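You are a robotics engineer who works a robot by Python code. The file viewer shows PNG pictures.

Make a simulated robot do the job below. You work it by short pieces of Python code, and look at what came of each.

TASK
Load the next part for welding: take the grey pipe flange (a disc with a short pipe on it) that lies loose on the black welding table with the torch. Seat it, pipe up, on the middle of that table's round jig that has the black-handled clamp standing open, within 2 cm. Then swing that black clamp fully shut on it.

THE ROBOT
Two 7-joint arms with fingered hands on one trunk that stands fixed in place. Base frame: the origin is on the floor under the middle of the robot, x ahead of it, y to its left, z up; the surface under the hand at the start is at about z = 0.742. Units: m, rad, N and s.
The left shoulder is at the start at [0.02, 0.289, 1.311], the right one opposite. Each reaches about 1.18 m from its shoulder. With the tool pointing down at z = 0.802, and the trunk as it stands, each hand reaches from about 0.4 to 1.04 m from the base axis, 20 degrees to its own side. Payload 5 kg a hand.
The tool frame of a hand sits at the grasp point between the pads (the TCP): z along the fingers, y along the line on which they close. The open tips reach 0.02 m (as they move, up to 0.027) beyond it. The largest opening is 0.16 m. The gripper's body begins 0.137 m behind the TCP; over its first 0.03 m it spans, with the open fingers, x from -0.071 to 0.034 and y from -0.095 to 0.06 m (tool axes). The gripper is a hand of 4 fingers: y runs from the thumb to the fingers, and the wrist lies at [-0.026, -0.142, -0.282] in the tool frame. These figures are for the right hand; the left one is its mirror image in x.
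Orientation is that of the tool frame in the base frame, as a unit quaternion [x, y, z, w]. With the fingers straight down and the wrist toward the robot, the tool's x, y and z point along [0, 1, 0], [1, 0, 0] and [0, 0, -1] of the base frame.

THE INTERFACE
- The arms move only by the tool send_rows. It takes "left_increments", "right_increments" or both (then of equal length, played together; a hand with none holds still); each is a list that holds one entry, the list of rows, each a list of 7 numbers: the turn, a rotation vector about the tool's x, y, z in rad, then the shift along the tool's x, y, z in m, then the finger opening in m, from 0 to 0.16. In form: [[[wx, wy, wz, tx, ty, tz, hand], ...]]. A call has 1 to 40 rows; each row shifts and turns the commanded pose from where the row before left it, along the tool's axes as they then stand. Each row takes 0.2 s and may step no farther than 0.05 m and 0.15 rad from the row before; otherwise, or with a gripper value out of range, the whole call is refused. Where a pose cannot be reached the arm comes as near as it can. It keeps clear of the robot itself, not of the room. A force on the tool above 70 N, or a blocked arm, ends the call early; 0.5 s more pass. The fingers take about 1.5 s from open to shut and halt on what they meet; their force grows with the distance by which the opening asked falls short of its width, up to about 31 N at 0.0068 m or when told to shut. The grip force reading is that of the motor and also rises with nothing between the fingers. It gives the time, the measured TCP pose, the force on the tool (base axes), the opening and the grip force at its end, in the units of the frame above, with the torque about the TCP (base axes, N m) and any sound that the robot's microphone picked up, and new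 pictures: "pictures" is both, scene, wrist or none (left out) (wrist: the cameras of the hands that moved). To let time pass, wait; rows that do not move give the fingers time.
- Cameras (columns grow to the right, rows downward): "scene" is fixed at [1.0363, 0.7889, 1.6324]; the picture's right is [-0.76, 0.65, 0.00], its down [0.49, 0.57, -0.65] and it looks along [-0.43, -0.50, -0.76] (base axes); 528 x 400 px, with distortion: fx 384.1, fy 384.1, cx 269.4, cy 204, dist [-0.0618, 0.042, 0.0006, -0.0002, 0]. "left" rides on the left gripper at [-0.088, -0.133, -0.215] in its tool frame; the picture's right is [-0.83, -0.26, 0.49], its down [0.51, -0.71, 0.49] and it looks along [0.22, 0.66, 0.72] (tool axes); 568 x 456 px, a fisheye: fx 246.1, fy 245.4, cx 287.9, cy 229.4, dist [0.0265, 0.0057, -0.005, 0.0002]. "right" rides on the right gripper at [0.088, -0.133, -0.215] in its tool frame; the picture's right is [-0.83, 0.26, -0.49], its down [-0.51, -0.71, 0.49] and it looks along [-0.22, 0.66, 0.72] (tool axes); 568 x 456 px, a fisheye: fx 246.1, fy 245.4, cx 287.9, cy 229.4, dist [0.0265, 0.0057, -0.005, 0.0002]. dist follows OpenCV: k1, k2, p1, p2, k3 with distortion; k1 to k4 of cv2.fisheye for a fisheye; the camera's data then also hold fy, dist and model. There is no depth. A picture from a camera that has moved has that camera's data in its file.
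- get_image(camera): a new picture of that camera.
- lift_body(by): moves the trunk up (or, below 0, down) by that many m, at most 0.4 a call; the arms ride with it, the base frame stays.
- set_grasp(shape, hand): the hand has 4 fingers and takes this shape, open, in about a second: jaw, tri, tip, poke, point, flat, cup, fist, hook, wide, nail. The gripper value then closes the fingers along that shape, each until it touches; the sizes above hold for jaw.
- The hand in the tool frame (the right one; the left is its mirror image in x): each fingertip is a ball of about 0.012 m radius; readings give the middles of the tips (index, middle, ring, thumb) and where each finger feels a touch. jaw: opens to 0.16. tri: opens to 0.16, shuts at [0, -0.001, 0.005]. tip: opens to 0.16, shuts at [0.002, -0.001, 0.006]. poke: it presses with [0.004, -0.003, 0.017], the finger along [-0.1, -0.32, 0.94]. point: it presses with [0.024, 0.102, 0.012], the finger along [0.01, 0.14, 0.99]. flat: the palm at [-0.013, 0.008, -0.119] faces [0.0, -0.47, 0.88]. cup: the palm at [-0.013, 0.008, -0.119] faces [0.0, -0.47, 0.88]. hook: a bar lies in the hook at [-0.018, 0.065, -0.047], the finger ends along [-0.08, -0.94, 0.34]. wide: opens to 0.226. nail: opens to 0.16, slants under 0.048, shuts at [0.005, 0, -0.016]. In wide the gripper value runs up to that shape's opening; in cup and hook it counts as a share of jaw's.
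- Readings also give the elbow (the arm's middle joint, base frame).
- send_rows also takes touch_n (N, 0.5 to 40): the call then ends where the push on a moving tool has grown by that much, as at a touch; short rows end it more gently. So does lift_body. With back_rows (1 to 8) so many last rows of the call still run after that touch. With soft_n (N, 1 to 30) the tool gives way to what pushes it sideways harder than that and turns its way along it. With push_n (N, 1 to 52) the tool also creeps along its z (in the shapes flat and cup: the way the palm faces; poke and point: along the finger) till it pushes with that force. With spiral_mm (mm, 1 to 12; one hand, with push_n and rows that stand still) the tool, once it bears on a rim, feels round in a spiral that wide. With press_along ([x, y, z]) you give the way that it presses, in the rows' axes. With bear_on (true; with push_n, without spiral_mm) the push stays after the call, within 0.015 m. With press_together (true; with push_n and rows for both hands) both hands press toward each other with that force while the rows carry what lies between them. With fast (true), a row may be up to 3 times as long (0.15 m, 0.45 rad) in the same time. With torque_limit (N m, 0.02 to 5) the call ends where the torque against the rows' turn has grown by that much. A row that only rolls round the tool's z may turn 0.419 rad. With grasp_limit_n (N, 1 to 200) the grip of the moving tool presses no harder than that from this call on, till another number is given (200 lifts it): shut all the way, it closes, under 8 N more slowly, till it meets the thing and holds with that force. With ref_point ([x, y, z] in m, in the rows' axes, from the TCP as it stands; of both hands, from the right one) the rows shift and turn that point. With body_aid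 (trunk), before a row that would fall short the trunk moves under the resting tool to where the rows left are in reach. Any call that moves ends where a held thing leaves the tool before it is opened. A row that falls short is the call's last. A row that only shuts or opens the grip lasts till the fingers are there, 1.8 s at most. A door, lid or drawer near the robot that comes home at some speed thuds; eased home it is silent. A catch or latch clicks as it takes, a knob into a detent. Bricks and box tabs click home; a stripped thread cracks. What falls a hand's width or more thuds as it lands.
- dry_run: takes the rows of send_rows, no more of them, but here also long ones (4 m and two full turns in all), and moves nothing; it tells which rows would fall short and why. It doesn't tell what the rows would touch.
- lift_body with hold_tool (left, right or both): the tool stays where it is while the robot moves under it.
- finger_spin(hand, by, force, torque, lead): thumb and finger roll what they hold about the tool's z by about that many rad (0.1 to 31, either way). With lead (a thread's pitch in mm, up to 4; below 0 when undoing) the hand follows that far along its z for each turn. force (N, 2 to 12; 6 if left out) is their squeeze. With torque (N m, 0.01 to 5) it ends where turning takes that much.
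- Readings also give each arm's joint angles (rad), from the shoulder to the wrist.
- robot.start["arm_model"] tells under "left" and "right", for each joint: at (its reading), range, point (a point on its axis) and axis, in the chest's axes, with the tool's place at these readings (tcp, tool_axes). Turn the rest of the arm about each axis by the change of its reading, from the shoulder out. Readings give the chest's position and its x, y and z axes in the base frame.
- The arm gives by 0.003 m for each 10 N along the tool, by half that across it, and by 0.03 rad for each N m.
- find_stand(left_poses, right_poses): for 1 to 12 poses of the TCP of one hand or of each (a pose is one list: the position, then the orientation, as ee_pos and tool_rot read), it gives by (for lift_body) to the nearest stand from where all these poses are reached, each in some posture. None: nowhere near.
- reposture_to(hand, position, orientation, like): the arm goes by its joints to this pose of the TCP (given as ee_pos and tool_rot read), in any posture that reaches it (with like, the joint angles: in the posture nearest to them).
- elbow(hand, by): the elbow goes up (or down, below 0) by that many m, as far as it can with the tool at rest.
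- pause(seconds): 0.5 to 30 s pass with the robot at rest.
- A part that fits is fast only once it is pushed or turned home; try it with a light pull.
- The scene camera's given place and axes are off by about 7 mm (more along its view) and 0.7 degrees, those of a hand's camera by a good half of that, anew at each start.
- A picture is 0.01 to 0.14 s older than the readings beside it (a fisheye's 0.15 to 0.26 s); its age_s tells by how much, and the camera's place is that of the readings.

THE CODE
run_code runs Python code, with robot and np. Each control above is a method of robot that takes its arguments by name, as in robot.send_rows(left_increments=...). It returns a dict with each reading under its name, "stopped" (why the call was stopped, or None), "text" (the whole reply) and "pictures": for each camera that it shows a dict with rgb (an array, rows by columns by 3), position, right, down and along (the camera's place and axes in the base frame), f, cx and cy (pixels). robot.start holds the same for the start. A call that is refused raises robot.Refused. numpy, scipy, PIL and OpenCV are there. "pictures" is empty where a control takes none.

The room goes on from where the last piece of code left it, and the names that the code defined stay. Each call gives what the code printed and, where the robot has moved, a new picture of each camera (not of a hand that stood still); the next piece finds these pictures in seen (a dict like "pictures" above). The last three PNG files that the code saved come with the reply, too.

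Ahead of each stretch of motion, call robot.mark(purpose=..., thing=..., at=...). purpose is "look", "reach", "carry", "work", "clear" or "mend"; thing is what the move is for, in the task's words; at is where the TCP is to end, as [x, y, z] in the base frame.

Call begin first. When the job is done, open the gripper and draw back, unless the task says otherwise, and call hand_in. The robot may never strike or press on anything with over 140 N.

Request:
begin()

```text
The code runs in /workdir/runs/start0.
clock: 0.0
left_ee_pos: [0.5441, 0.4304, 1.1193]
left_tool_rot: [0.707, 0.707, -0.001, 0.001]
left_ft_force: [0.3, 0.2, -0.4]
left_wrist_torque: [0.04, 0.0, 0.0]
left_opening: 0.16
left_finger_force: 0.0
left_shape: jaw
left_fingertips: [[-0.0108, 0.0909, 0.0055], [0.0189, 0.0917, 0.0059], [0.0479, 0.0927, 0.0], [0.0002, -0.0932, 0.0027]]
left_joint angles: [2.971, 0.319, -0.298, 2.295, -0.44, 0.023, 0.005]
left_elbow: [0.1209, 0.4416, 1.7198]
right_ee_pos: [0.777, -0.2147, 1.0488]
right_tool_rot: [0.707, 0.707, -0.002, 0.0]
right_ft_force: [0.0, -0.6, -0.2]
right_wrist_torque: [0.0, -0.03, 0.01]
right_opening: 0.1597
right_finger_force: 0.1
right_shape: jaw
right_fingertips: [[0.0108, 0.0905, 0.0055], [-0.019, 0.0915, 0.006], [-0.0474, 0.0923, -0.0008], [0.0002, -0.093, 0.0035]]
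right_joint angles: [2.438, -0.094, 0.016, 1.738, 0.112, -0.049, -0.016]
right_elbow: [0.3359, -0.2469, 1.6319]
trunk travel left (down, up): [-0.313, 0.377]
chest position: [0.0086, 0.0029, 1.3099]
chest axes: [[1.0, 0.0, -0.0068], [0.0, 1.0, -0.0016], [0.0068, 0.0016, 1.0]]
at 0 s; pictures: scene, right, left
```

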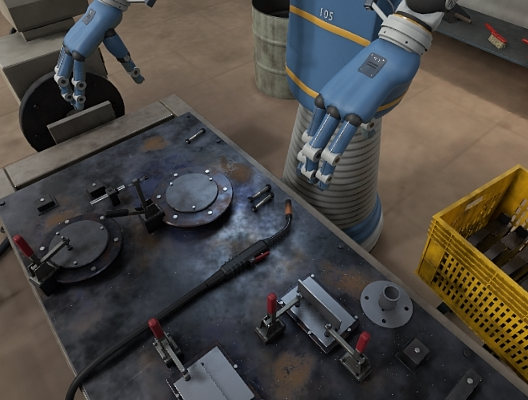

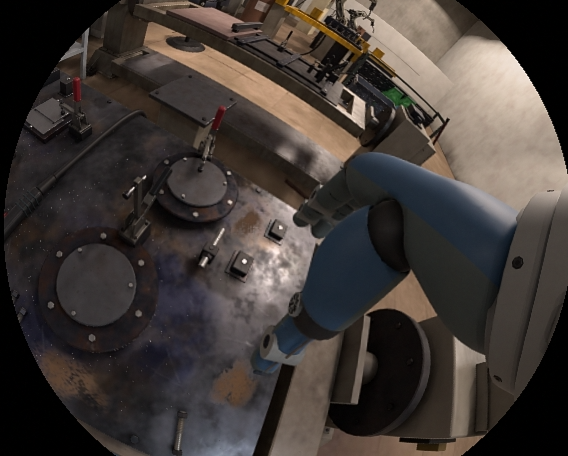

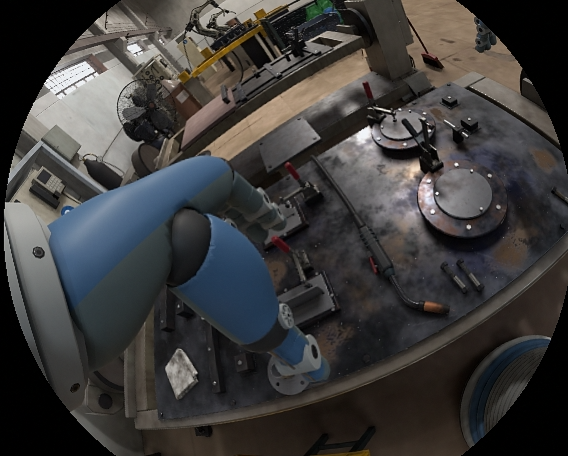

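```python
import cv2, numpy as np
from PIL import Image
S=robot.start
print(S.keys())
for k,p in S['pictures'].items():
    print(k,{a:(b if a!='rgb' else b.shape) for a,b in p.items()})
print(S['arm_model'])
def crop(p,box,sc,name,gain=1.0,gamma=1.0):
    im=p['rgb'] if isinstance(p,dict) else p
    x0,y0,x1,y1=box
    c=im[y0:y1,x0:x1].astype(float)/255
    c=np.clip((c*gain)**gamma,0,1)
    c=cv2.resize((c*255).astype(np.uint8),None,fx=sc,fy=sc,interpolation=cv2.INTER_CUBIC)
    c=c.copy()
    step=10 if (x1-x0)<160 else 20
    for x in range((x0+step-1)//step*step,x1,step):
        X=int((x-x0+0.5)*sc); cv2.line(c,(X,0),(X,8),(255,255,0),1); cv2.putText(c,str(x),(X-10,20),cv2.FONT_HERSHEY_SIMPLEX,0.35,(255,255,0),1)
    for y in range((y0+step-1)//step*step,y1,step):
        Y=int((y-y0+0.5)*sc); cv2.line(c,(0,Y),(8,Y),(255,255,0),1); cv2.putText(c,str(y),(10,Y+4),cv2.FONT_HERSHEY_SIMPLEX,0.35,(255,255,0),1)
    Image.fromarray(c).save(name)
P=S['pictures']
crop(P['scene'],(0,130,260,310),4,'a.png',1.2,0.7)
crop(P['right'],(20,90,300,370),4,'b.png',1.2,0.7)
crop(P['left'],(350,70,530,250),6,'c.png',1.2,0.7)
```

```text
dict_keys(['stopped', 'text', 'clock', 'left_ee_pos', 'left_tool_rot', 'left_ft_force', 'left_wrist_torque', 'left_opening', 'left_finger_force', 'left_shape', 'left_fingertips', 'left_joint angles', 'left_elbow', 'right_ee_pos', 'right_tool_rot', 'right_ft_force', 'right_wrist_torque', 'right_opening', 'right_finger_force', 'right_shape', 'right_fingertips', 'right_joint angles', 'right_elbow', 'trunk travel left (down, up)', 'chest position', 'chest axes', 'pictures', 'arm_model'])
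scene {'position': array([1.0363, 0.7889, 1.6324]), 'right': array([-0.7591,  0.6509,  0.    ]), 'down': array([ 0.4926,  0.5744, -0.6538]), 'along': array([-0.4256, -0.4963, -0.7567]), 'f': 384.1, 'cx': 269.4, 'cy': 204.0, 'fy': 384.1, 'dist': array([-0.0618,  0.042 ,  0.0006, -0.0002,  0.    ]), 'model': 'radial', 'age_s': 0.093, 'rgb': (400, 528, 3)}
right {'position': array([ 0.6471, -0.1266,  1.263 ]), 'right': array([ 0.2589, -0.8338,  0.4876]), 'down': array([-0.7097, -0.5066, -0.4896]), 'along': array([ 0.6552, -0.2193, -0.723 ]), 'f': 246.1, 'cx': 287.9, 'cy': 229.4, 'fy': 245.4, 'dist': array([ 0.0265,  0.0057, -0.005 ,  0.0002]), 'model': 'fisheye', 'age_s': 0.187, 'rgb': (456, 568, 3)}
left {'position': array([0.4096, 0.3409, 1.3345]), 'right': array([-0.2608, -0.835 , -0.4844]), 'down': array([-0.7108,  0.5058, -0.4889]), 'along': array([ 0.6533,  0.2168, -0.7254]), 'f': 246.1, 'cx': 287.9, 'cy': 229.4, 'fy': 245.4, 'dist': array([ 0.0265,  0.0057, -0.005 ,  0.0002]), 'model': 'fisheye', 'age_s': 0.231, 'rgb': (456, 568, 3)}
{'left': {'at': [2.97125, 0.31992, -0.29793, 2.29476, -0.4393, 0.02356, 0.00559], 'range': [[-1.15192, 2.96706], [-0.40143, 2.56563], [-2.56563, 2.56563], [0.03491, 2.51327], [-2.86234, 2.86234], [-2.00713, 2.00713], [-3.00197, 3.00197]], 'point': [[0.0111, 0.2061, 0.0013], [0.0111, 0.287, 0.0015], [0.0318, 0.3289, 0.1272], [0.1123, 0.4366, 0.412], [0.216, 0.4513, 0.3243], [0.3824, 0.4518, 0.0983], [0.4161, 0.4519, 0.0548]], 'axis': [[0.0, -1.0, -0.0016], [-0.9867, -0.0003, 0.1628], [-0.1545, -0.3129, -0.9371], [-0.3386, 0.9079, -0.2473], [-0.593, -0.0018, 0.8052], [-0.0043, -1.0, -0.0054], [-0.6118, -0.0016, 0.791]], 'slides': [False, False, False, False, False, False, False], 'tcp': [0.5284, 0.426, -0.1819], 'tool_axes': [[-0.0001, 1.0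, 0.002], [0.9999, 0.0001, 0.0125], [0.0125, 0.002, -0.9999]]}, 'right': {'at': [2.4384, -0.09442, 0.01571, 1.73765, 0.11205, -0.04852, -0.01606], 'range': [[-1.15192, 2.96706], [-0.40143, 2.56563], [-2.56563, 2.56563], [0.03491, 2.51327], [-2.86234, 2.86234], [-2.00713, 2.00713], [-3.00197, 3.00197]], 'point': [[0.0111, -0.2103, 0.0007], [0.0111, -0.2912, 0.0005], [0.0968, -0.2787, 0.103], [0.3232, -0.249, 0.3199], [0.4352, -0.2456, 0.2419], [0.6175, -0.2453, 0.0284], [0.6511, -0.2452, -0.0151]], 'axis': [[0.0, -1.0, -0.0016], [0.7672, 0.001, -0.6414], [0.6386, 0.0931, 0.7639], [-0.0725, 0.9955, -0.0607], [0.6494, 0.001, -0.7604], [-0.0126, -0.9998, -0.012], [0.6118, 0.0018, -0.791]], 'slides': [False, False, False, False, False, False, False], 'tcp': [0.7635, -0.2183, -0.2517], 'tool_axes': [[-0.0001, 1.0, 0.0022], [0.9999, 0.0001, 0.0126], [0.0126, 0.0022, -0.9999]]}}
at 0 s; pictures: a.png, b.png, c.png
```

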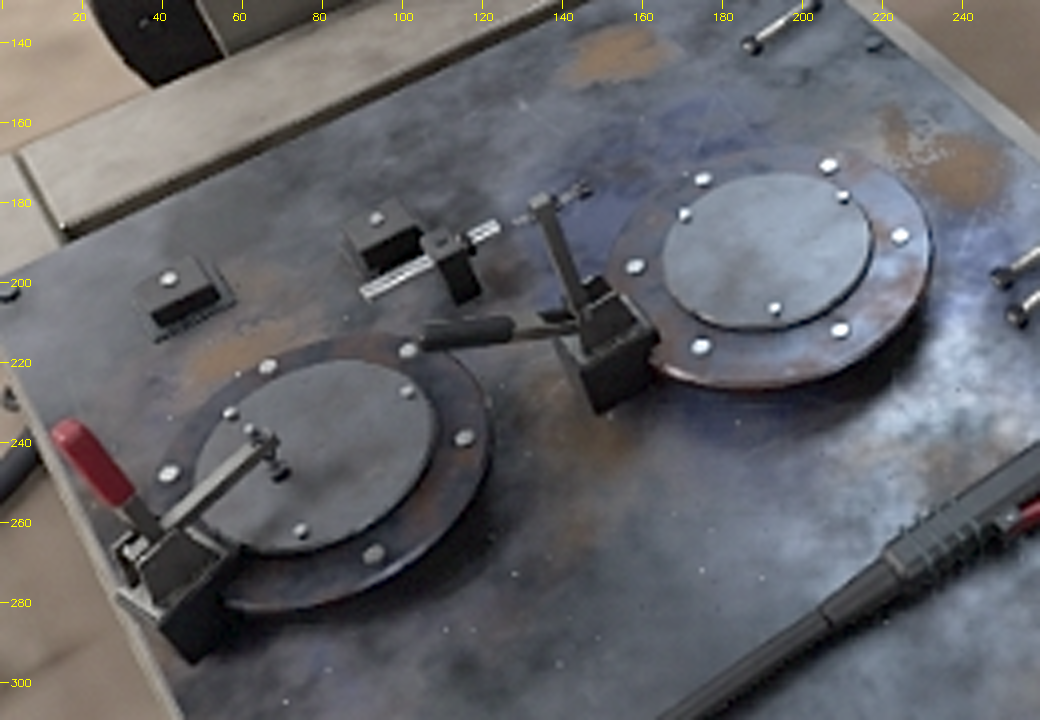

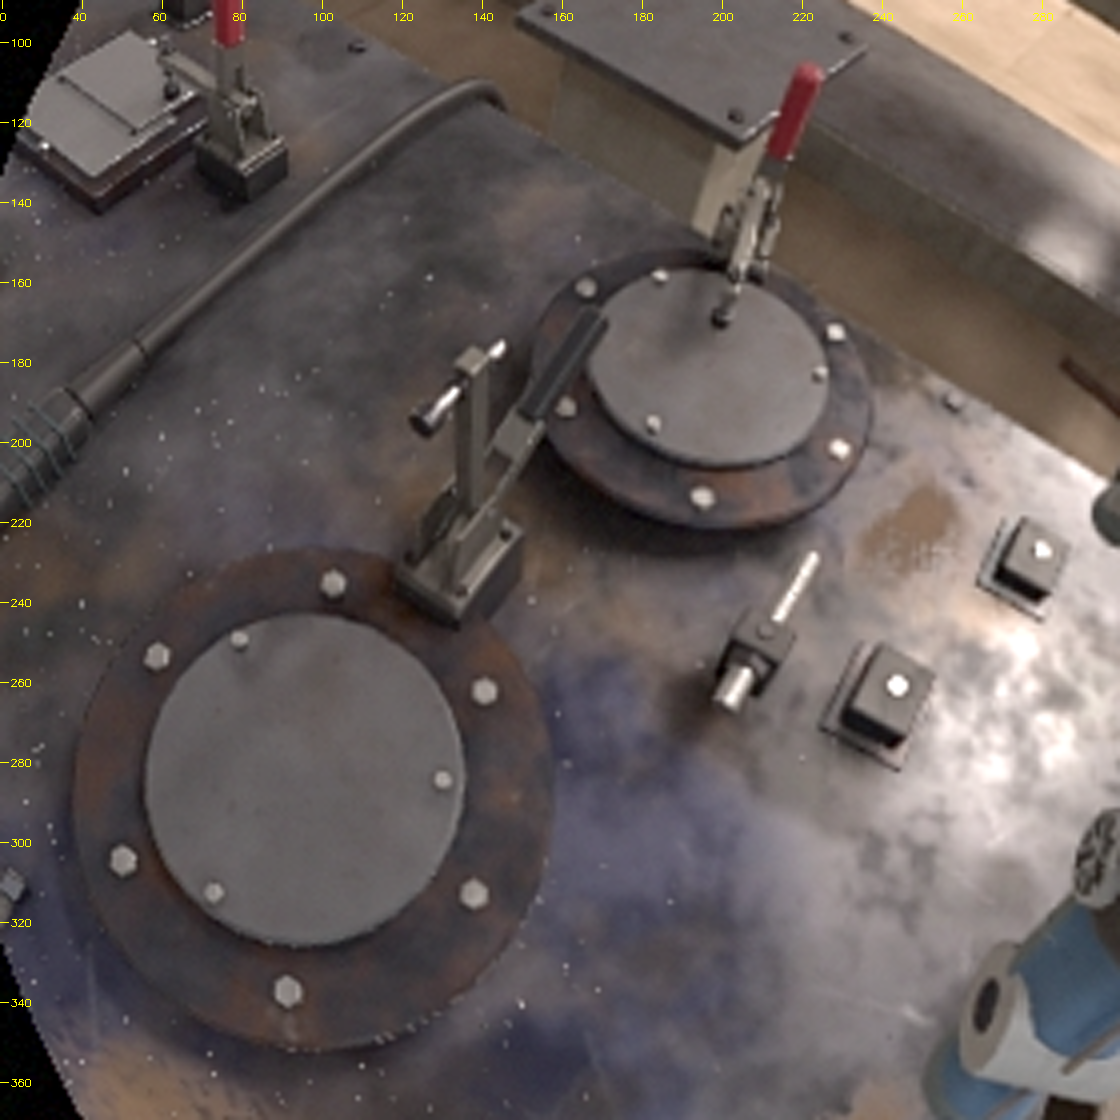

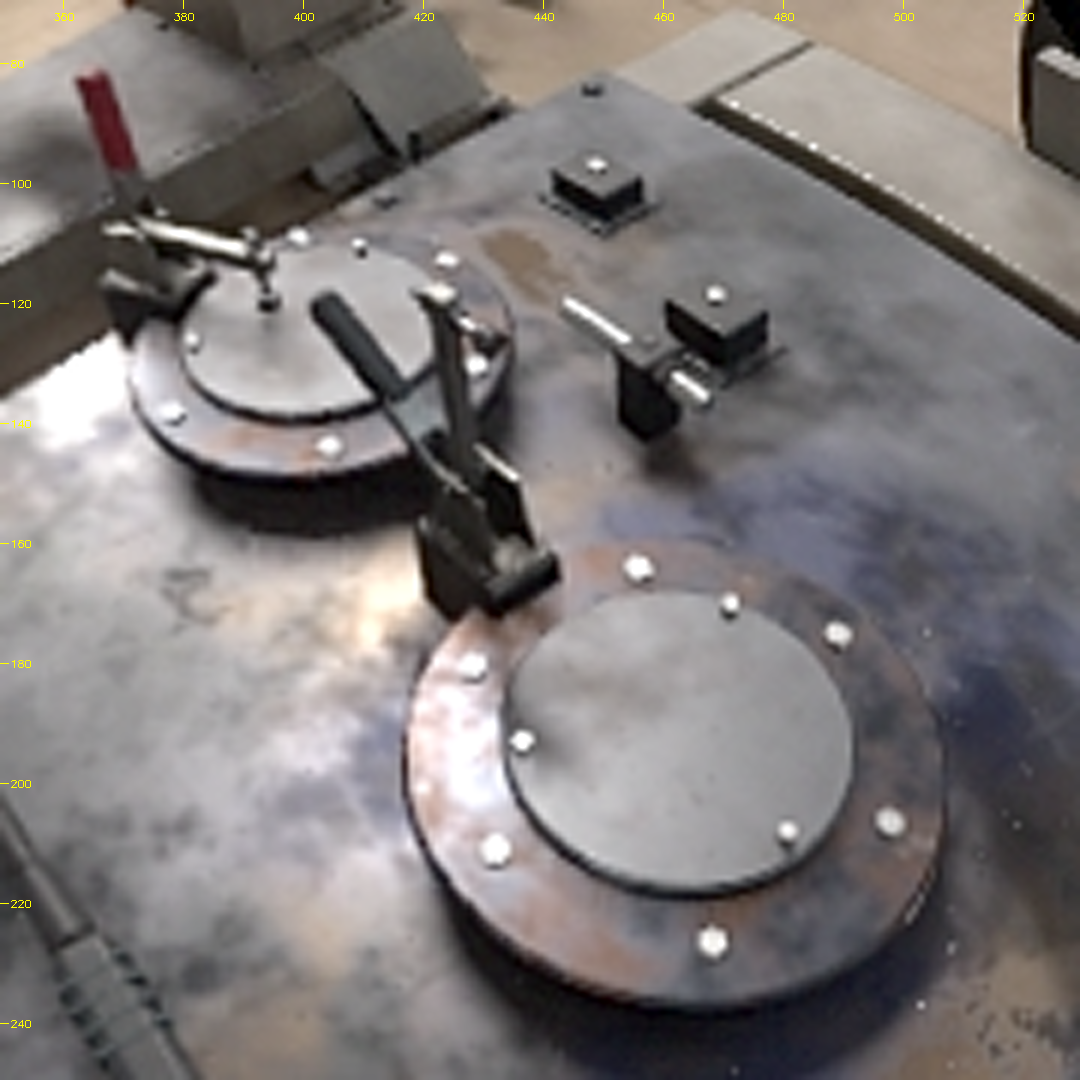

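```python
def avg(cam,n=8):
    ims=[];
    for i in range(n):
        r=robot.get_image(camera=cam)
        p=r['pictures'][cam] if 'pictures' in r else r
        ims.append(p['rgb'].astype(float))
    q=dict(p); q['rgb']=np.mean(ims,0); return q
A0={c:avg(c) for c in ['scene','right','left']}
crop(A0['scene'],(340,260,440,350),10,'a.png',1.2,0.7)
crop(A0['scene'],(95,165,185,245),12,'b.png',1.4,0.6)
crop(A0['right'],(105,155,185,255),11,'c.png',1.4,0.6)
print(robot.get_image(camera='scene').keys())
```

```text
dict_keys(['stopped', 'text', 'taken', 'pictures'])
at 0 s; pictures: a.png, b.png, c.png
```

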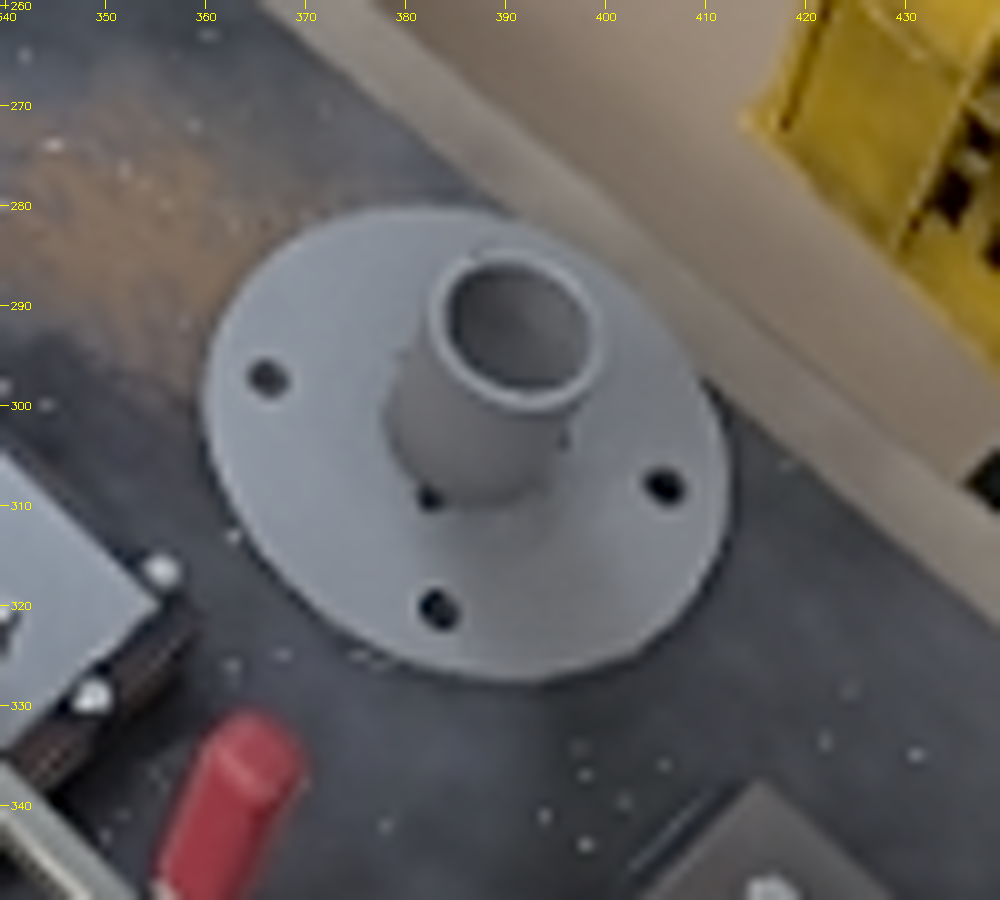

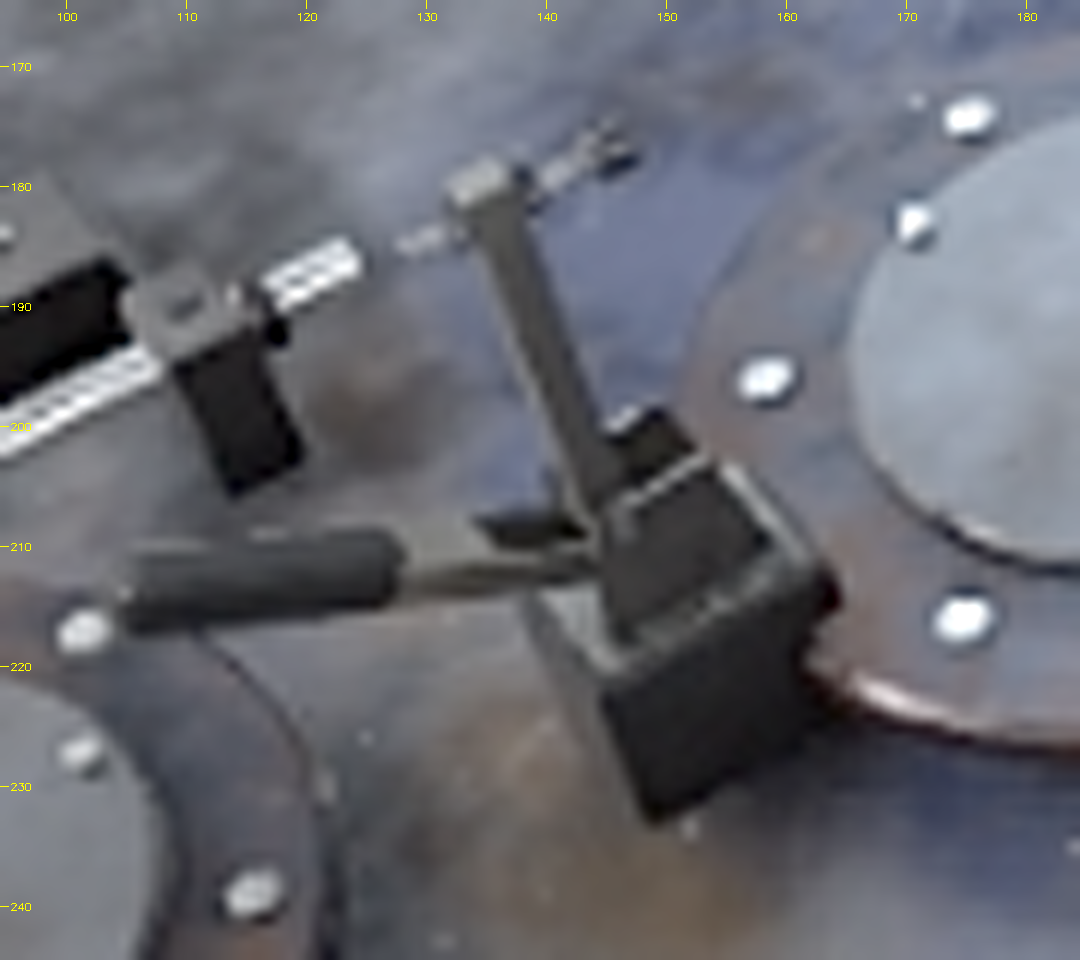

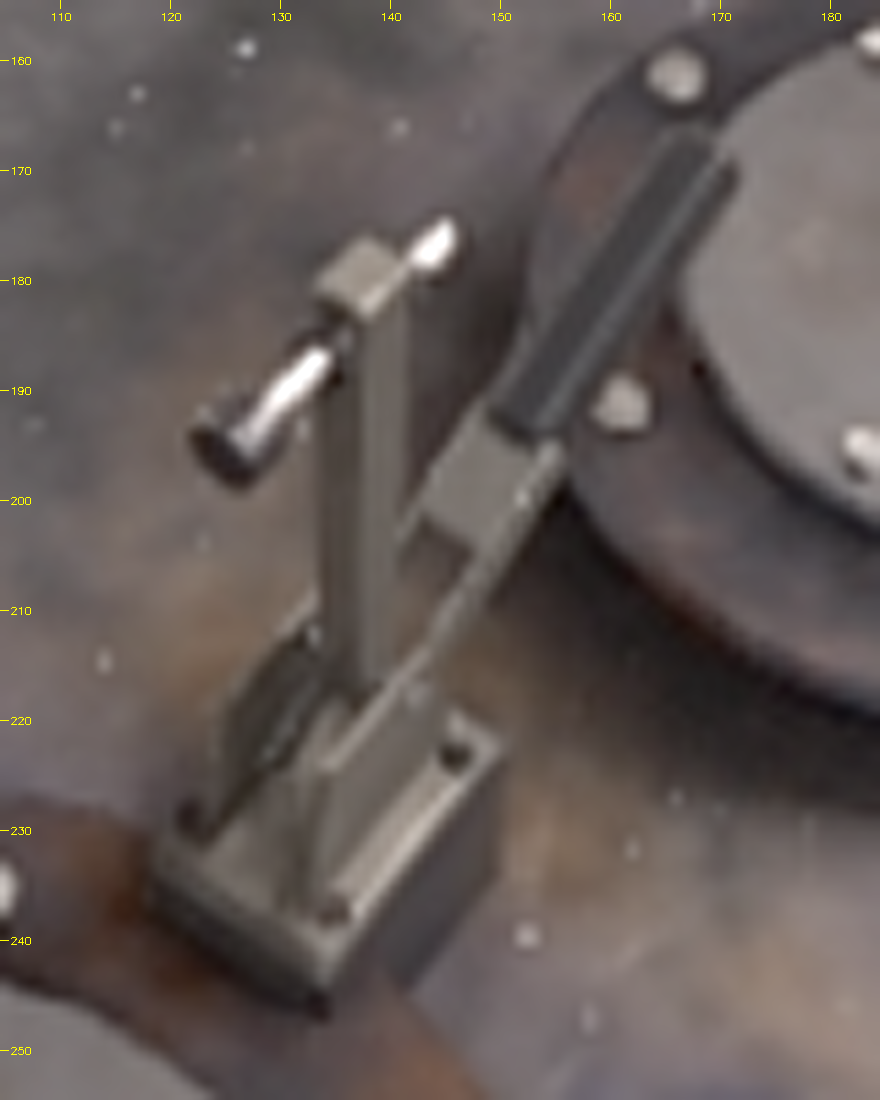

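```python
crop(A0['scene'],(0,220,90,305),12,'a.png',1.4,0.6)
crop(A0['left'],(355,75,455,180),10,'b.png',1.2,0.6)
crop(A0['scene'],(130,270,400,400),4,'c.png',1.4,0.6)
```

```text
at 0 s; pictures: a.png, b.png, c.png
```

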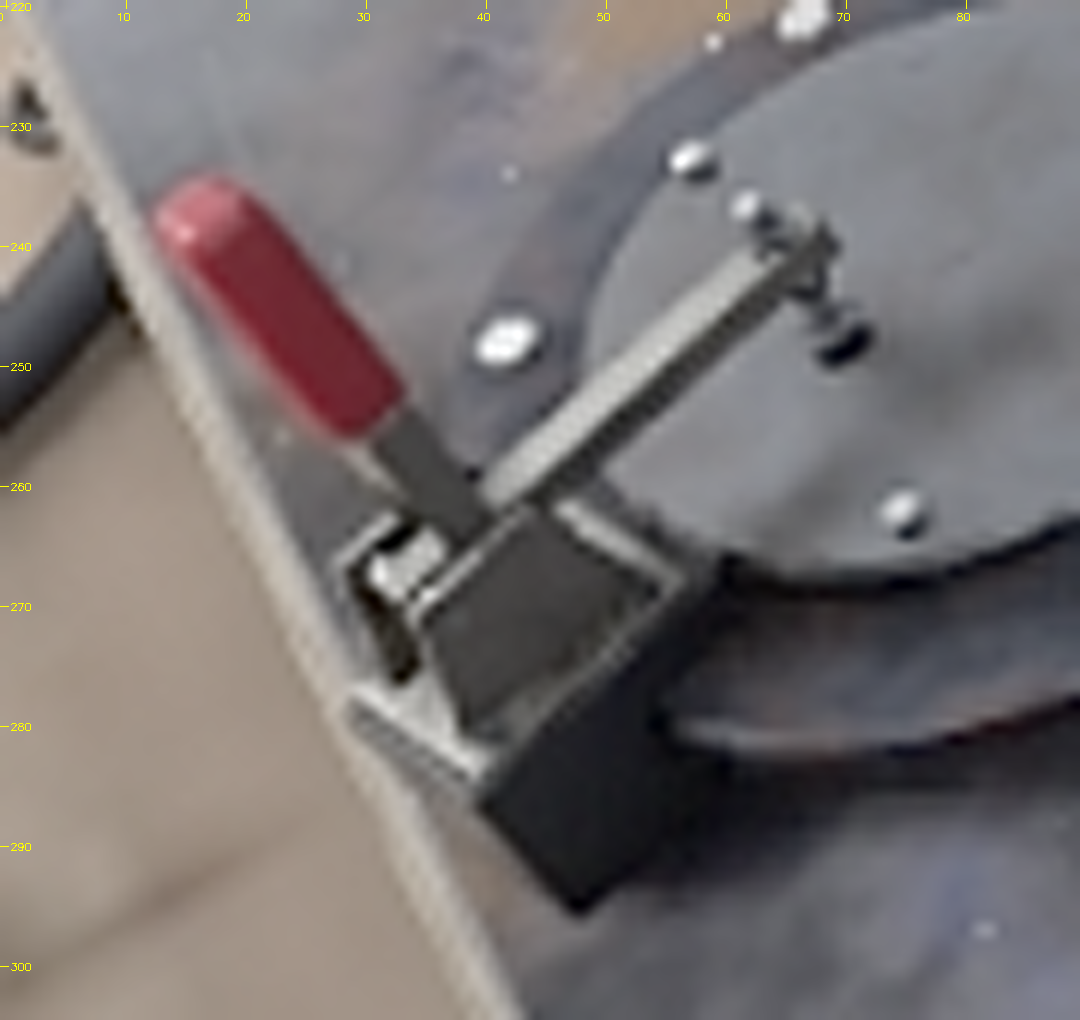

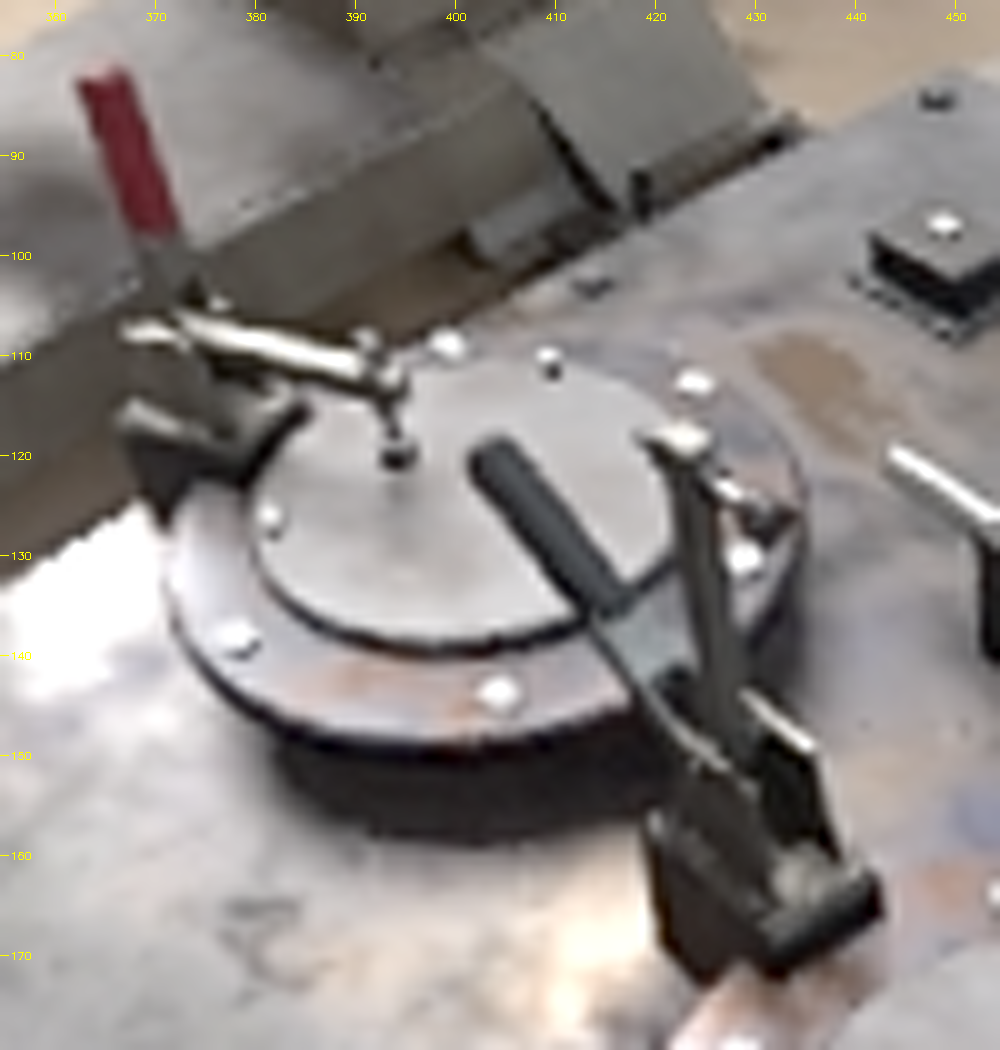

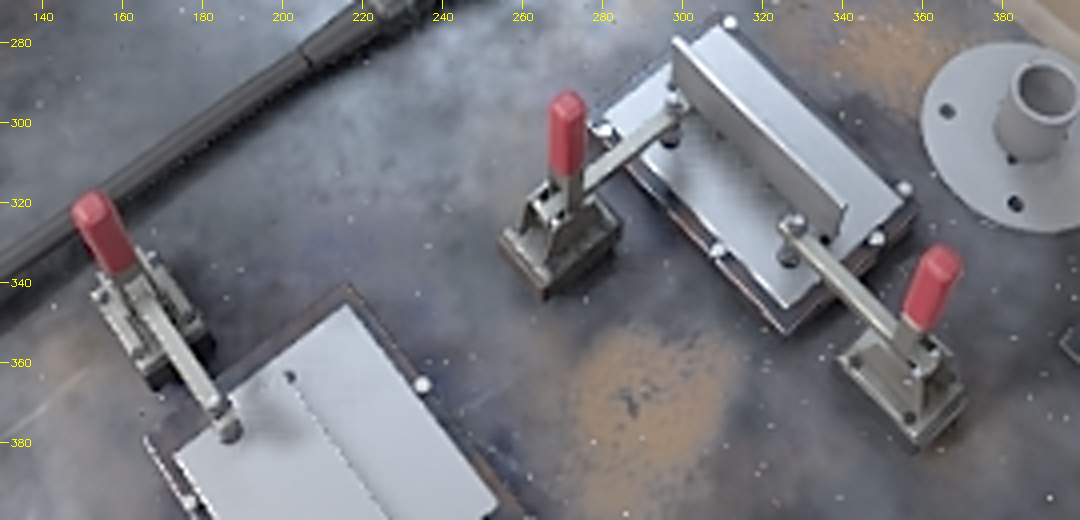

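```python
from scipy.spatial.transform import Rotation as Ro
from scipy.optimize import least_squares
def camR(p):
    R=np.array([p['right'],p['down'],p['along']]).T
    u,s,vt=np.linalg.svd(R); return u@vt
def proj(p,X,d=None):
    X=np.atleast_2d(X); R=camR(p); c=np.array(p['position'])
    if d is not None:
        c=c+R@d[:3]; R=R@Ro.from_rotvec(d[3:]).as_matrix()
    Y=(X-c)@R
    k=p['dist']
    if p['model']=='fisheye':
        r=np.hypot(Y[:,0],Y[:,1]); th=np.arctan2(r,Y[:,2])
        td=th*(1+k[0]*th**2+k[1]*th**4+k[2]*th**6+k[3]*th**8)
        x=Y[:,0]/r*td; y=Y[:,1]/r*td
    else:
        a=Y[:,0]/Y[:,2]; b=Y[:,1]/Y[:,2]; r2=a*a+b*b
        f=1+k[0]*r2+k[1]*r2**2+k[4]*r2**3
        x=a*f+2*k[2]*a*b+k[3]*(r2+2*a*a); y=b*f+k[2]*(r2+2*b*b)+2*k[3]*a*b
    return np.c_[p['f']*x+p['cx'],p['fy']*y+p['cy']]
def ray(p,uv,d=None):
    R=camR(p); c=np.array(p['position'])
    if d is not None:
        c=c+R@d[:3]; R=R@Ro.from_rotvec(d[3:]).as_matrix()
    K=np.array([[p['f'],0,p['cx']],[0,p['fy'],p['cy']],[0,0,1]])
    if p['model']=='fisheye':
        x=(uv[0]-p['cx'])/p['f']; y=(uv[1]-p['cy'])/p['fy']; td=np.hypot(x,y); th=td; k=p['dist']
        for i in range(30): th=td/(1+k[0]*th**2+k[1]*th**4+k[2]*th**6+k[3]*th**8)
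        v=np.array([x/td*np.sin(th),y/td*np.sin(th),np.cos(th)])
    else:
        q=cv2.undistortPoints(np.array([[uv]],float),K,np.array(p['dist']))[0,0]; v=np.array([q[0],q[1],1]); v/=np.linalg.norm(v)
    return c,R@v
def onz(p,uv,z,d=None):
    c,v=ray(p,uv,d); return c+v*(z-c[2])/v[2]
def tri(rs):
    A=np.zeros((3,3)); b=np.zeros(3)
    for c,v in rs:
        M=np.eye(3)-np.outer(v,v); A+=M; b+=M@c
    return np.linalg.solve(A,b)
def blob(p,uv,r=3.5):
    g=p['rgb'].mean(2); u,v=uv
    for it in range(3):
        x0,y0=int(round(u)),int(round(v)); R=int(np.ceil(r))+1
        ys,xs=np.mgrid[y0-R:y0+R+1,x0-R:x0+R+1]; w=g[ys,xs]; m=np.hypot(xs-u,ys-v)<=r
        ring=np.median(w[~m]); t=ring+0.4*(w[m].max()-ring); ww=np.clip(w-t,0,None)*m
        u,v=(ww*xs).sum()/ww.sum(),(ww*ys).sum()/ww.sum()
    return (u,v)
F={
'b1':((174.8,216),(102.5,235.2),(428,180.3)),
'b2':((158.2,196.1),(140.3,262.2),(455.7,164)),
'b3':((175.2,174.3),(137.8,312.8),(489,175)),
'b4':((206.5,170.8),(91.3,337.3),(497.5,206.5)),
'b5':((224.5,188.3),(50.2,304.4),(468.2,226.3)),
'b6':((209.5,211.8),(58.8,253.4),(432,211)),
'p1':((170.7,183.0),(130,284.3),(471,170)),
'p2':((210.3,178.3),(72.8,312.4),(480.7,207.8)),
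'p3':((193.2,206.4),(79.3,249.3),(436.5,193)),
'c1':((101.4,217),(194.8,213.5),(429,130)),
'c2':((115.5,238.8),(161,191.4),(404.3,143.7)),
'c3':((93,267.5),(166,161.3),(378,138.3)),
'c4':((41.8,248),(228,172.3),(399.3,109)),
'c5':((66.5,221),(229.2,201.5),(423.8,112.7)),
'k1':((93.8,184),(243.6,260.5),(468.7,118.5)),
'k2':((41.8,199),(279.7,226.8),(448.8,96.8)),
}
cams=['scene','right','left']
for n,o in F.items():
    X=tri([ray(A0[c],uv) for c,uv in zip(cams,o)])
    print(n,X.round(4),[ (proj(A0[c],X)[0]-uv).round(1).tolist() for c,uv in zip(cams,o)])
crop(A0['left'],(240,150,470,420),4,'a.png',1.3,0.6)
crop(A0['scene'],(180,150,480,400),4,'b.png',1.3,0.7)
```

```text
b1 [0.7979 0.0866 0.7848] [[-2.2, -0.3], [-2.5, 3.8], [-1.9, -0.5]]
b2 [ 0.7945 -0.0131  0.7849] [[-2.1, -0.7], [-2.2, 4.3], [-2.3, -0.4]]
b3 [ 0.7067 -0.0607  0.7834] [[-2.0, -0.6], [-2.1, 4.9], [-2.6, -0.2]]
b4 [ 0.6219 -0.0086  0.7813] [[-1.6, -0.1], [-1.8, 5.0], [-2.7, -0.5]]
b5 [0.6248 0.0912 0.7819] [[-1.8, 0.1], [-2.2, 4.9], [-2.7, -0.7]]
b6 [0.7131 0.1386 0.7832] [[-2.0, 0.0], [-2.4, 4.3], [-2.3, -0.8]]
p1 [ 0.7425 -0.0231  0.7977] [[-2.1, -0.6], [-2.3, 4.7], [-2.4, -0.3]]
p2 [0.6395 0.0395 0.7963] [[-1.9, -0.2], [-2.1, 5.2], [-2.9, -0.4]]
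p3 [0.7423 0.101  0.7969] [[-2.1, -0.2], [-2.5, 4.4], [-2.3, -0.7]]
c1 [ 0.9596 -0.0492  0.7876] [[-2.3, -1.4], [-2.0, 3.5], [-2.0, -0.1]]
c2 [0.964  0.0494 0.7863] [[-2.5, -0.8], [-2.4, 3.0], [-1.3, -0.4]]
c3 [1.0501 0.0971 0.7872] [[-2.5, -0.5], [-2.4, 2.5], [-0.9, -0.6]]
c4 [ 1.1302 -0.0529  0.7891] [[-2.5, -1.5], [-1.9, 2.5], [-1.3, -0.1]]
c5 [ 1.0431 -0.1     0.7891] [[-2.5, -1.4], [-2.1, 2.7], [-1.3, -0.1]]
k1 [ 0.9205 -0.1984  0.7801] [[-2.3, -1.4], [-2.3, 3.8], [-1.9, -0.2]]
k2 [ 1.0678 -0.2479  0.7769] [[-2.2, -1.7], [-1.9, 2.9], [-1.6, -0.1]]
at 0 s; pictures: a.png, b.png
```

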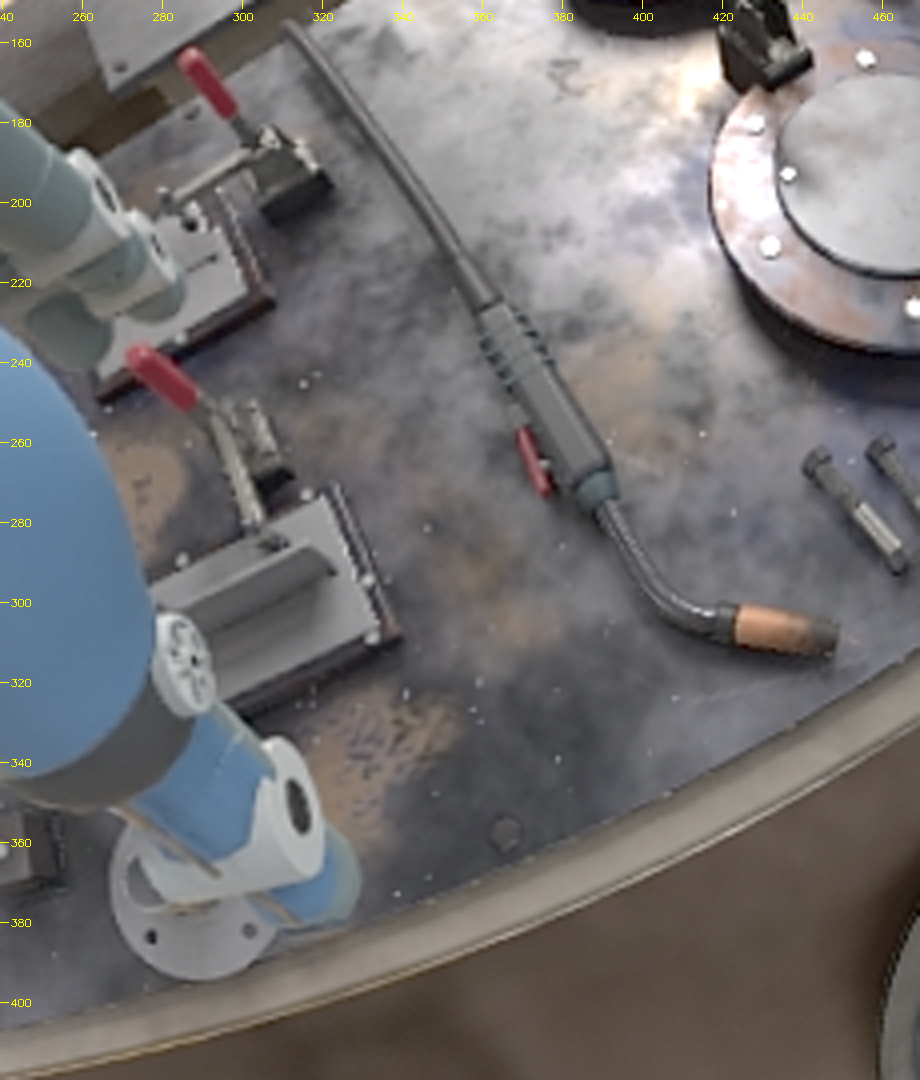

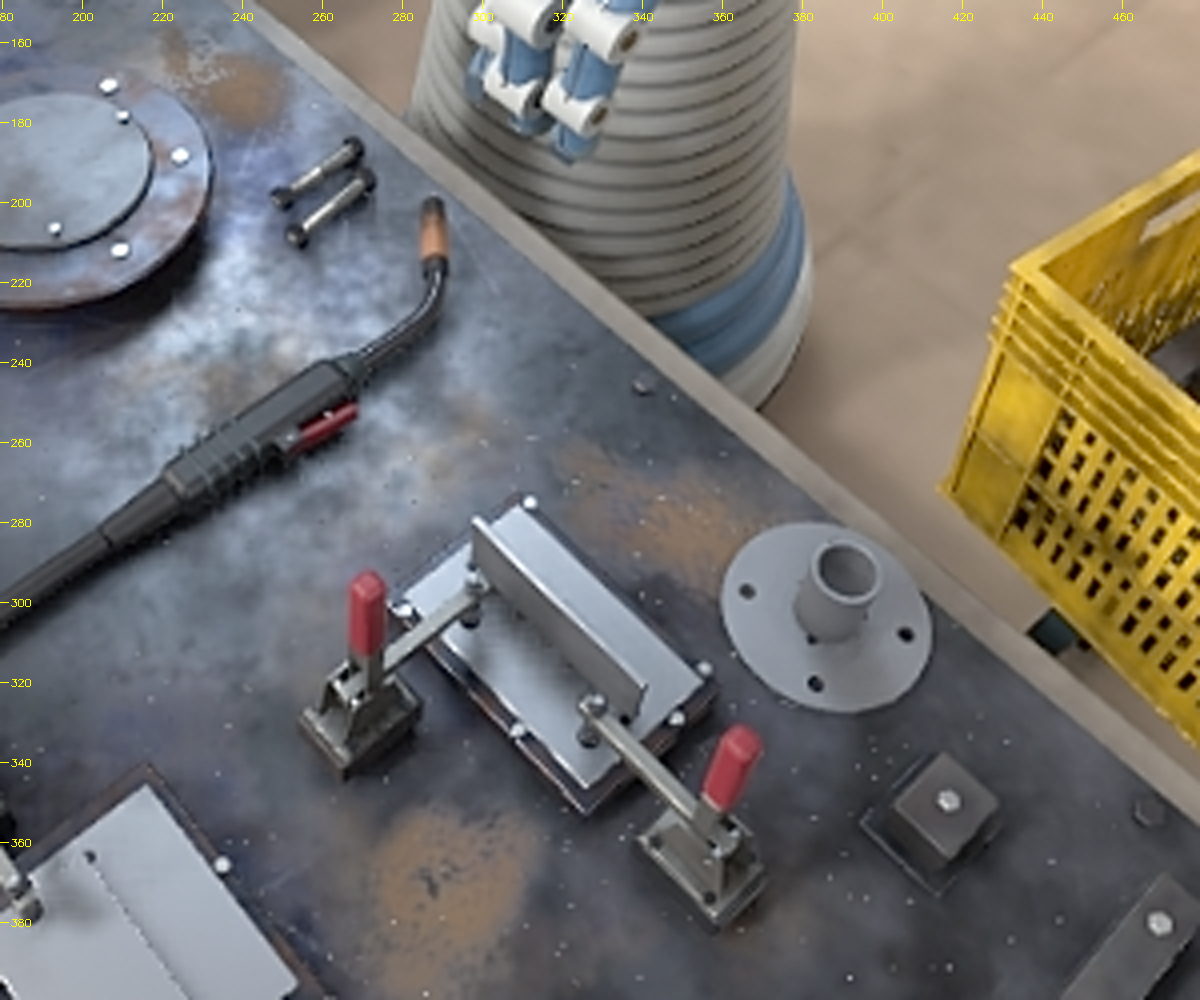

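```python
OBS={}
for n,o in F.items():
    OBS[n]={c:uv for c,uv in zip(cams,o)}
OBS['fh1']={'scene':(405.9,308.0),'left':(277.2,383.5)}
OBS['tb']={'scene':(340.3,245.8),'left':(366,357.8)}
OBS['q1']={'scene':(311.8,275),'left':(332.3,309)}
OBS['q2']={'scene':(280.2,301.8),'left':(315.6,273.3)}
OBS['q3']={'scene':(308.8,332.2),'left':(284.7,289.5)}
OBS['rh']={'scene':(271.3,295),'left':(274,238)}
OBS['noz']={'scene':(287.6,200.5),'left':(448,309.5)}
names=list(OBS)
X0=np.array([tri([ray(A0[c],uv) for c,uv in OBS[n].items()]) for n in names])
def res(x):
    d=x[:18].reshape(3,6); X=x[18:].reshape(-1,3); r=[]
    for i,n in enumerate(names):
        for c,uv in OBS[n].items():
            r+=list((proj(A0[c],X[i],d[cams.index(c)])[0]-uv)/(0.3 if n not in('rh','noz','tb') else 1.0))
    r+=list(d[0]/np.array([.005,.005,.008,.008,.008,.008]))
    for j in (1,2): r+=list(d[j]/np.array([.003,.003,.004,.005,.005,.005]))
    zb=np.array([X[i,2] for i,n in enumerate(names) if n[0] in 'bc'])
    r+=list((zb-zb.mean())/0.001)
    return np.array(r)
sol=least_squares(res,np.r_[np.zeros(18),X0.ravel()],loss='soft_l1',f_scale=2)
D=dict(zip(cams,sol.x[:18].reshape(3,6))); XX=dict(zip(names,sol.x[18:].reshape(-1,3)))
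for c in cams: print(c,D[c].round(4))
for n in names: print(n,XX[n].round(4),[(proj(A0[c],XX[n],D[c])[0]-uv).round(1).tolist() for c,uv in OBS[n].items()])
print('jig',np.mean([XX['b%d'%i] for i in range(1,7)],0),np.mean([XX['p%d'%i] for i in range(1,4)],0))
def T0(**k):
    X=tri([ray(A0[c],uv,D[c]) for c,uv in k.items()])
    return X.round(4),[(proj(A0[c],X,D[c])[0]-uv).round(1).tolist() for c,uv in k.items()]
print('handle tip',T0(scene=(105.3,213.3),right=(168.5,168),left=(403.7,120)))
print('handle root',T0(scene=(127.3,211.8),right=(152.3,193),left=(414.7,135)))
print('arm top',T0(scene=(134.5,179.5),right=(137.5,179.5),left=(422.5,118)))
print('pad',T0(scene=(145.5,177),right=(125.5,195),left=(431.5,126)))
print('red tip',T0(scene=(16.5,237.5),right=(221,107),left=(364.8,82)))
print('red root',T0(scene=(30,253.5),right=(214,128.5),left=(370,97.5)))
print('red pad',T0(scene=(69.8,247.8),right=(199.2,169),left=(394,120)))
```

```text
scene [ 0.0028  0.002  -0.0067  0.0044 -0.0056 -0.0001]
right [-0.0006  0.0038 -0.0063 -0.0047 -0.0047 -0.0007]
left [-0.0002 -0.0041  0.0065  0.     -0.0037  0.0004]
b1 [0.7971 0.088  0.7879] [[-0.1, 0.0], [-0.0, -0.1], [0.1, 0.1]]
b2 [ 0.7941 -0.0116  0.7878] [[0.1, -0.1], [0.1, 0.0], [-0.1, 0.0]]
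b3 [ 0.7064 -0.0591  0.7877] [[0.0, -0.1], [0.0, -0.0], [0.0, 0.0]]
b4 [ 0.6217 -0.007   0.7873] [[0.2, 0.0], [0.0, -0.2], [0.3, -0.1]]
b5 [0.6245 0.0922 0.7877] [[-0.2, 0.0], [-0.1, 0.1], [-0.0, 0.0]]
b6 [0.7122 0.1396 0.7878] [[-0.1, -0.0], [-0.0, 0.1], [-0.1, 0.0]]
p1 [ 0.7421 -0.0217  0.8013] [[0.0, -0.0], [0.0, 0.0], [-0.0, 0.0]]
p2 [0.6392 0.0408 0.8018] [[-0.1, -0.1], [-0.0, 0.0], [-0.1, 0.1]]
p3 [0.7415 0.1023 0.801 ] [[-0.1, -0.0], [-0.1, 0.1], [-0.1, 0.0]]
c1 [ 0.9606 -0.0478  0.7879] [[0.1, -0.2], [0.2, 0.1], [-0.4, 0.2]]
c2 [0.9641 0.0509 0.7875] [[-0.0, -0.0], [-0.0, -0.1], [0.1, -0.0]]
c3 [1.0506 0.0986 0.7878] [[-0.0, 0.1], [-0.1, -0.0], [0.2, -0.2]]
c4 [ 1.1328 -0.0521  0.7879] [[-0.0, -0.1], [0.0, 0.1], [-0.2, 0.1]]
c5 [ 1.0452 -0.0997  0.788 ] [[-0.0, 0.0], [0.0, -0.1], [0.1, 0.1]]
k1 [ 0.9221 -0.1986  0.7798] [[-0.1, 0.0], [-0.1, 0.1], [-0.0, -0.1]]
k2 [ 1.0714 -0.2493  0.7748] [[0.0, 0.1], [0.0, 0.0], [-0.0, -0.1]]
fh1 [0.5042 0.6876 0.7485] [[-0.2, 0.0], [-0.1, 0.2]]
tb [0.4863 0.4494 0.7437] [[-0.1, -0.0], [-0.0, 0.0]]
q1 [0.6258 0.4743 0.7701] [[0.1, 0.0], [0.0, -0.0]]
q2 [0.7377 0.4792 0.7717] [[0.4, 0.1], [0.2, -0.4]]
q3 [0.7384 0.5793 0.7703] [[0.0, 0.0], [0.0, -0.1]]
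rh [0.7922 0.5071 0.9156] [[-0.2, -0.1], [-0.1, 0.2]]
noz [0.4941 0.2372 0.7598] [[0.3, 0.1], [0.1, -0.2]]
jig [0.70932203 0.0403552  0.7877199 ] [0.70757728 0.04047479 0.80134527]
handle tip (array([0.9569, 0.039 , 0.8806]), [[-0.3, -0.0], [-0.5, 0.7], [-0.3, -0.3]])
handle root (array([0.9067, 0.0408, 0.8504]), [[-1.0, -0.3], [-0.7, -0.3], [0.4, 0.7]])
arm top (array([0.8561, 0.0399, 0.939 ]), [[-0.3, -0.1], [-0.3, 0.1], [0.0, 0.1]])
pad (array([0.826 , 0.0393, 0.9295]), [[-0.1, -0.5], [0.4, 0.3], [-0.5, 0.4]])
red tip (array([1.1492, 0.0383, 0.946 ]), [[0.2, -0.3], [0.2, 0.5], [-0.5, 0.0]])
red root (array([1.151 , 0.0367, 0.8796]), [[-0.4, 0.1], [-0.2, -0.4], [0.4, 0.2]])
red pad (array([1.0731, 0.0113, 0.803 ]), [[-0.2, -0.1], [-0.1, 0.0], [0.0, 0.1]])
at 0 s; pictures: none, as the robot has not moved
```

```python
from scipy.ndimage import map_coordinates, gaussian_filter
def circ(c,r,z,n=72):
    a=np.linspace(0,2*np.pi,n,endpoint=False); return np.c_[c[0]+r*np.cos(a),c[1]+r*np.sin(a),np.full(n,z)]
def fitc(pts):
    A=np.c_[2*pts[:,:2],np.ones(len(pts))]; s=np.linalg.lstsq(A,(pts[:,:2]**2).sum(1),rcond=None)[0]
    return s[:2].round(4),np.sqrt(s[2]+s[0]**2+s[1]**2).round(4)
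def px(X,Y,box,sc): return (box[0]+X/sc-0.5, box[1]+Y/sc-0.5)
b=(340,260)
disc=[px(*q,b,10) for q in [(203,395),(235,290),(310,225),(420,204),(515,218),(690,345),(733,470),(700,580),(620,655),(515,680),(400,655),(290,585),(222,485)]]
for z in (0.746,0.75,0.754):
    print(z,fitc(np.array([onz(A0['scene'],u,z,D['scene']) for u in disc])), np.mean([onz(A0['scene'],u,z,D['scene']) for u in [(366.2,297.3),(405.9,308)]],0))
top=[px(*q,b,10) for q in [(428,310),(450,265),(505,247),(570,272),(607,340),(585,390),(530,410),(465,385)]]
for z in (0.79,0.8,0.81,0.82):
    print(z,fitc(np.array([onz(A0['scene'],u,z,D['scene']) for u in top])))
b=(20,90)
pl=[px(*q,b,4) for q in [(146,770),(175,675),(240,625),(310,613),(400,650),(455,720),(464,790),(430,880),(370,930),(300,944),(220,920),(165,860)]]
for z in (0.785,0.79,0.795,0.80):
    print(z,fitc(np.array([onz(A0['right'],u,z,D['right']) for u in pl])))
b=(350,70)
pl2=[px(*q,b,6) for q in [(505,720),(540,640),(610,597),(680,590),(790,630),(853,740),(820,835),(690,886),(570,850),(515,785)]]
for z in (0.785,0.79,0.795,0.80):
    print(z,fitc(np.array([onz(A0['left'],u,z,D['left']) for u in pl2])))
crop(A0['right'],(45,230,145,335),10,'a.png',1.4,0.7)
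crop(A0['scene'],(145,160,240,235),11,'b.png',1.2,0.7)
crop(A0['left'],(255,340,340,405),12,'c.png',1.2,0.7)
```

```text
0.746 (array([0.5279, 0.6452]), np.float64(0.0658)) [0.52858831 0.64511275 0.746     ]
0.75 (array([0.5302, 0.6459]), np.float64(0.0655)) [0.53087751 0.64578739 0.75      ]
0.754 (array([0.5325, 0.6466]), np.float64(0.0652)) [0.53316672 0.64646202 0.754     ]
0.79 (array([0.5218, 0.6435]), np.float64(0.0219))
0.8 (array([0.5279, 0.6453]), np.float64(0.0217))
0.81 (array([0.534 , 0.6471]), np.float64(0.0214))
0.82 (array([0.5401, 0.6489]), np.float64(0.0211))
0.785 (array([0.7106, 0.0432]), np.float64(0.0811))
0.79 (array([0.7099, 0.0415]), np.float64(0.0803))
0.795 (array([0.7092, 0.0397]), np.float64(0.0795))
0.8 (array([0.7084, 0.0379]), np.float64(0.0786))
0.785 (array([0.714 , 0.0347]), np.float64(0.0795))
0.79 (array([0.7113, 0.0375]), np.float64(0.0788))
0.795 (array([0.7085, 0.0403]), np.float64(0.078))
0.8 (array([0.7058, 0.0431]), np.float64(0.0773))
at 0 s; pictures: a.png, b.png, c.png
```

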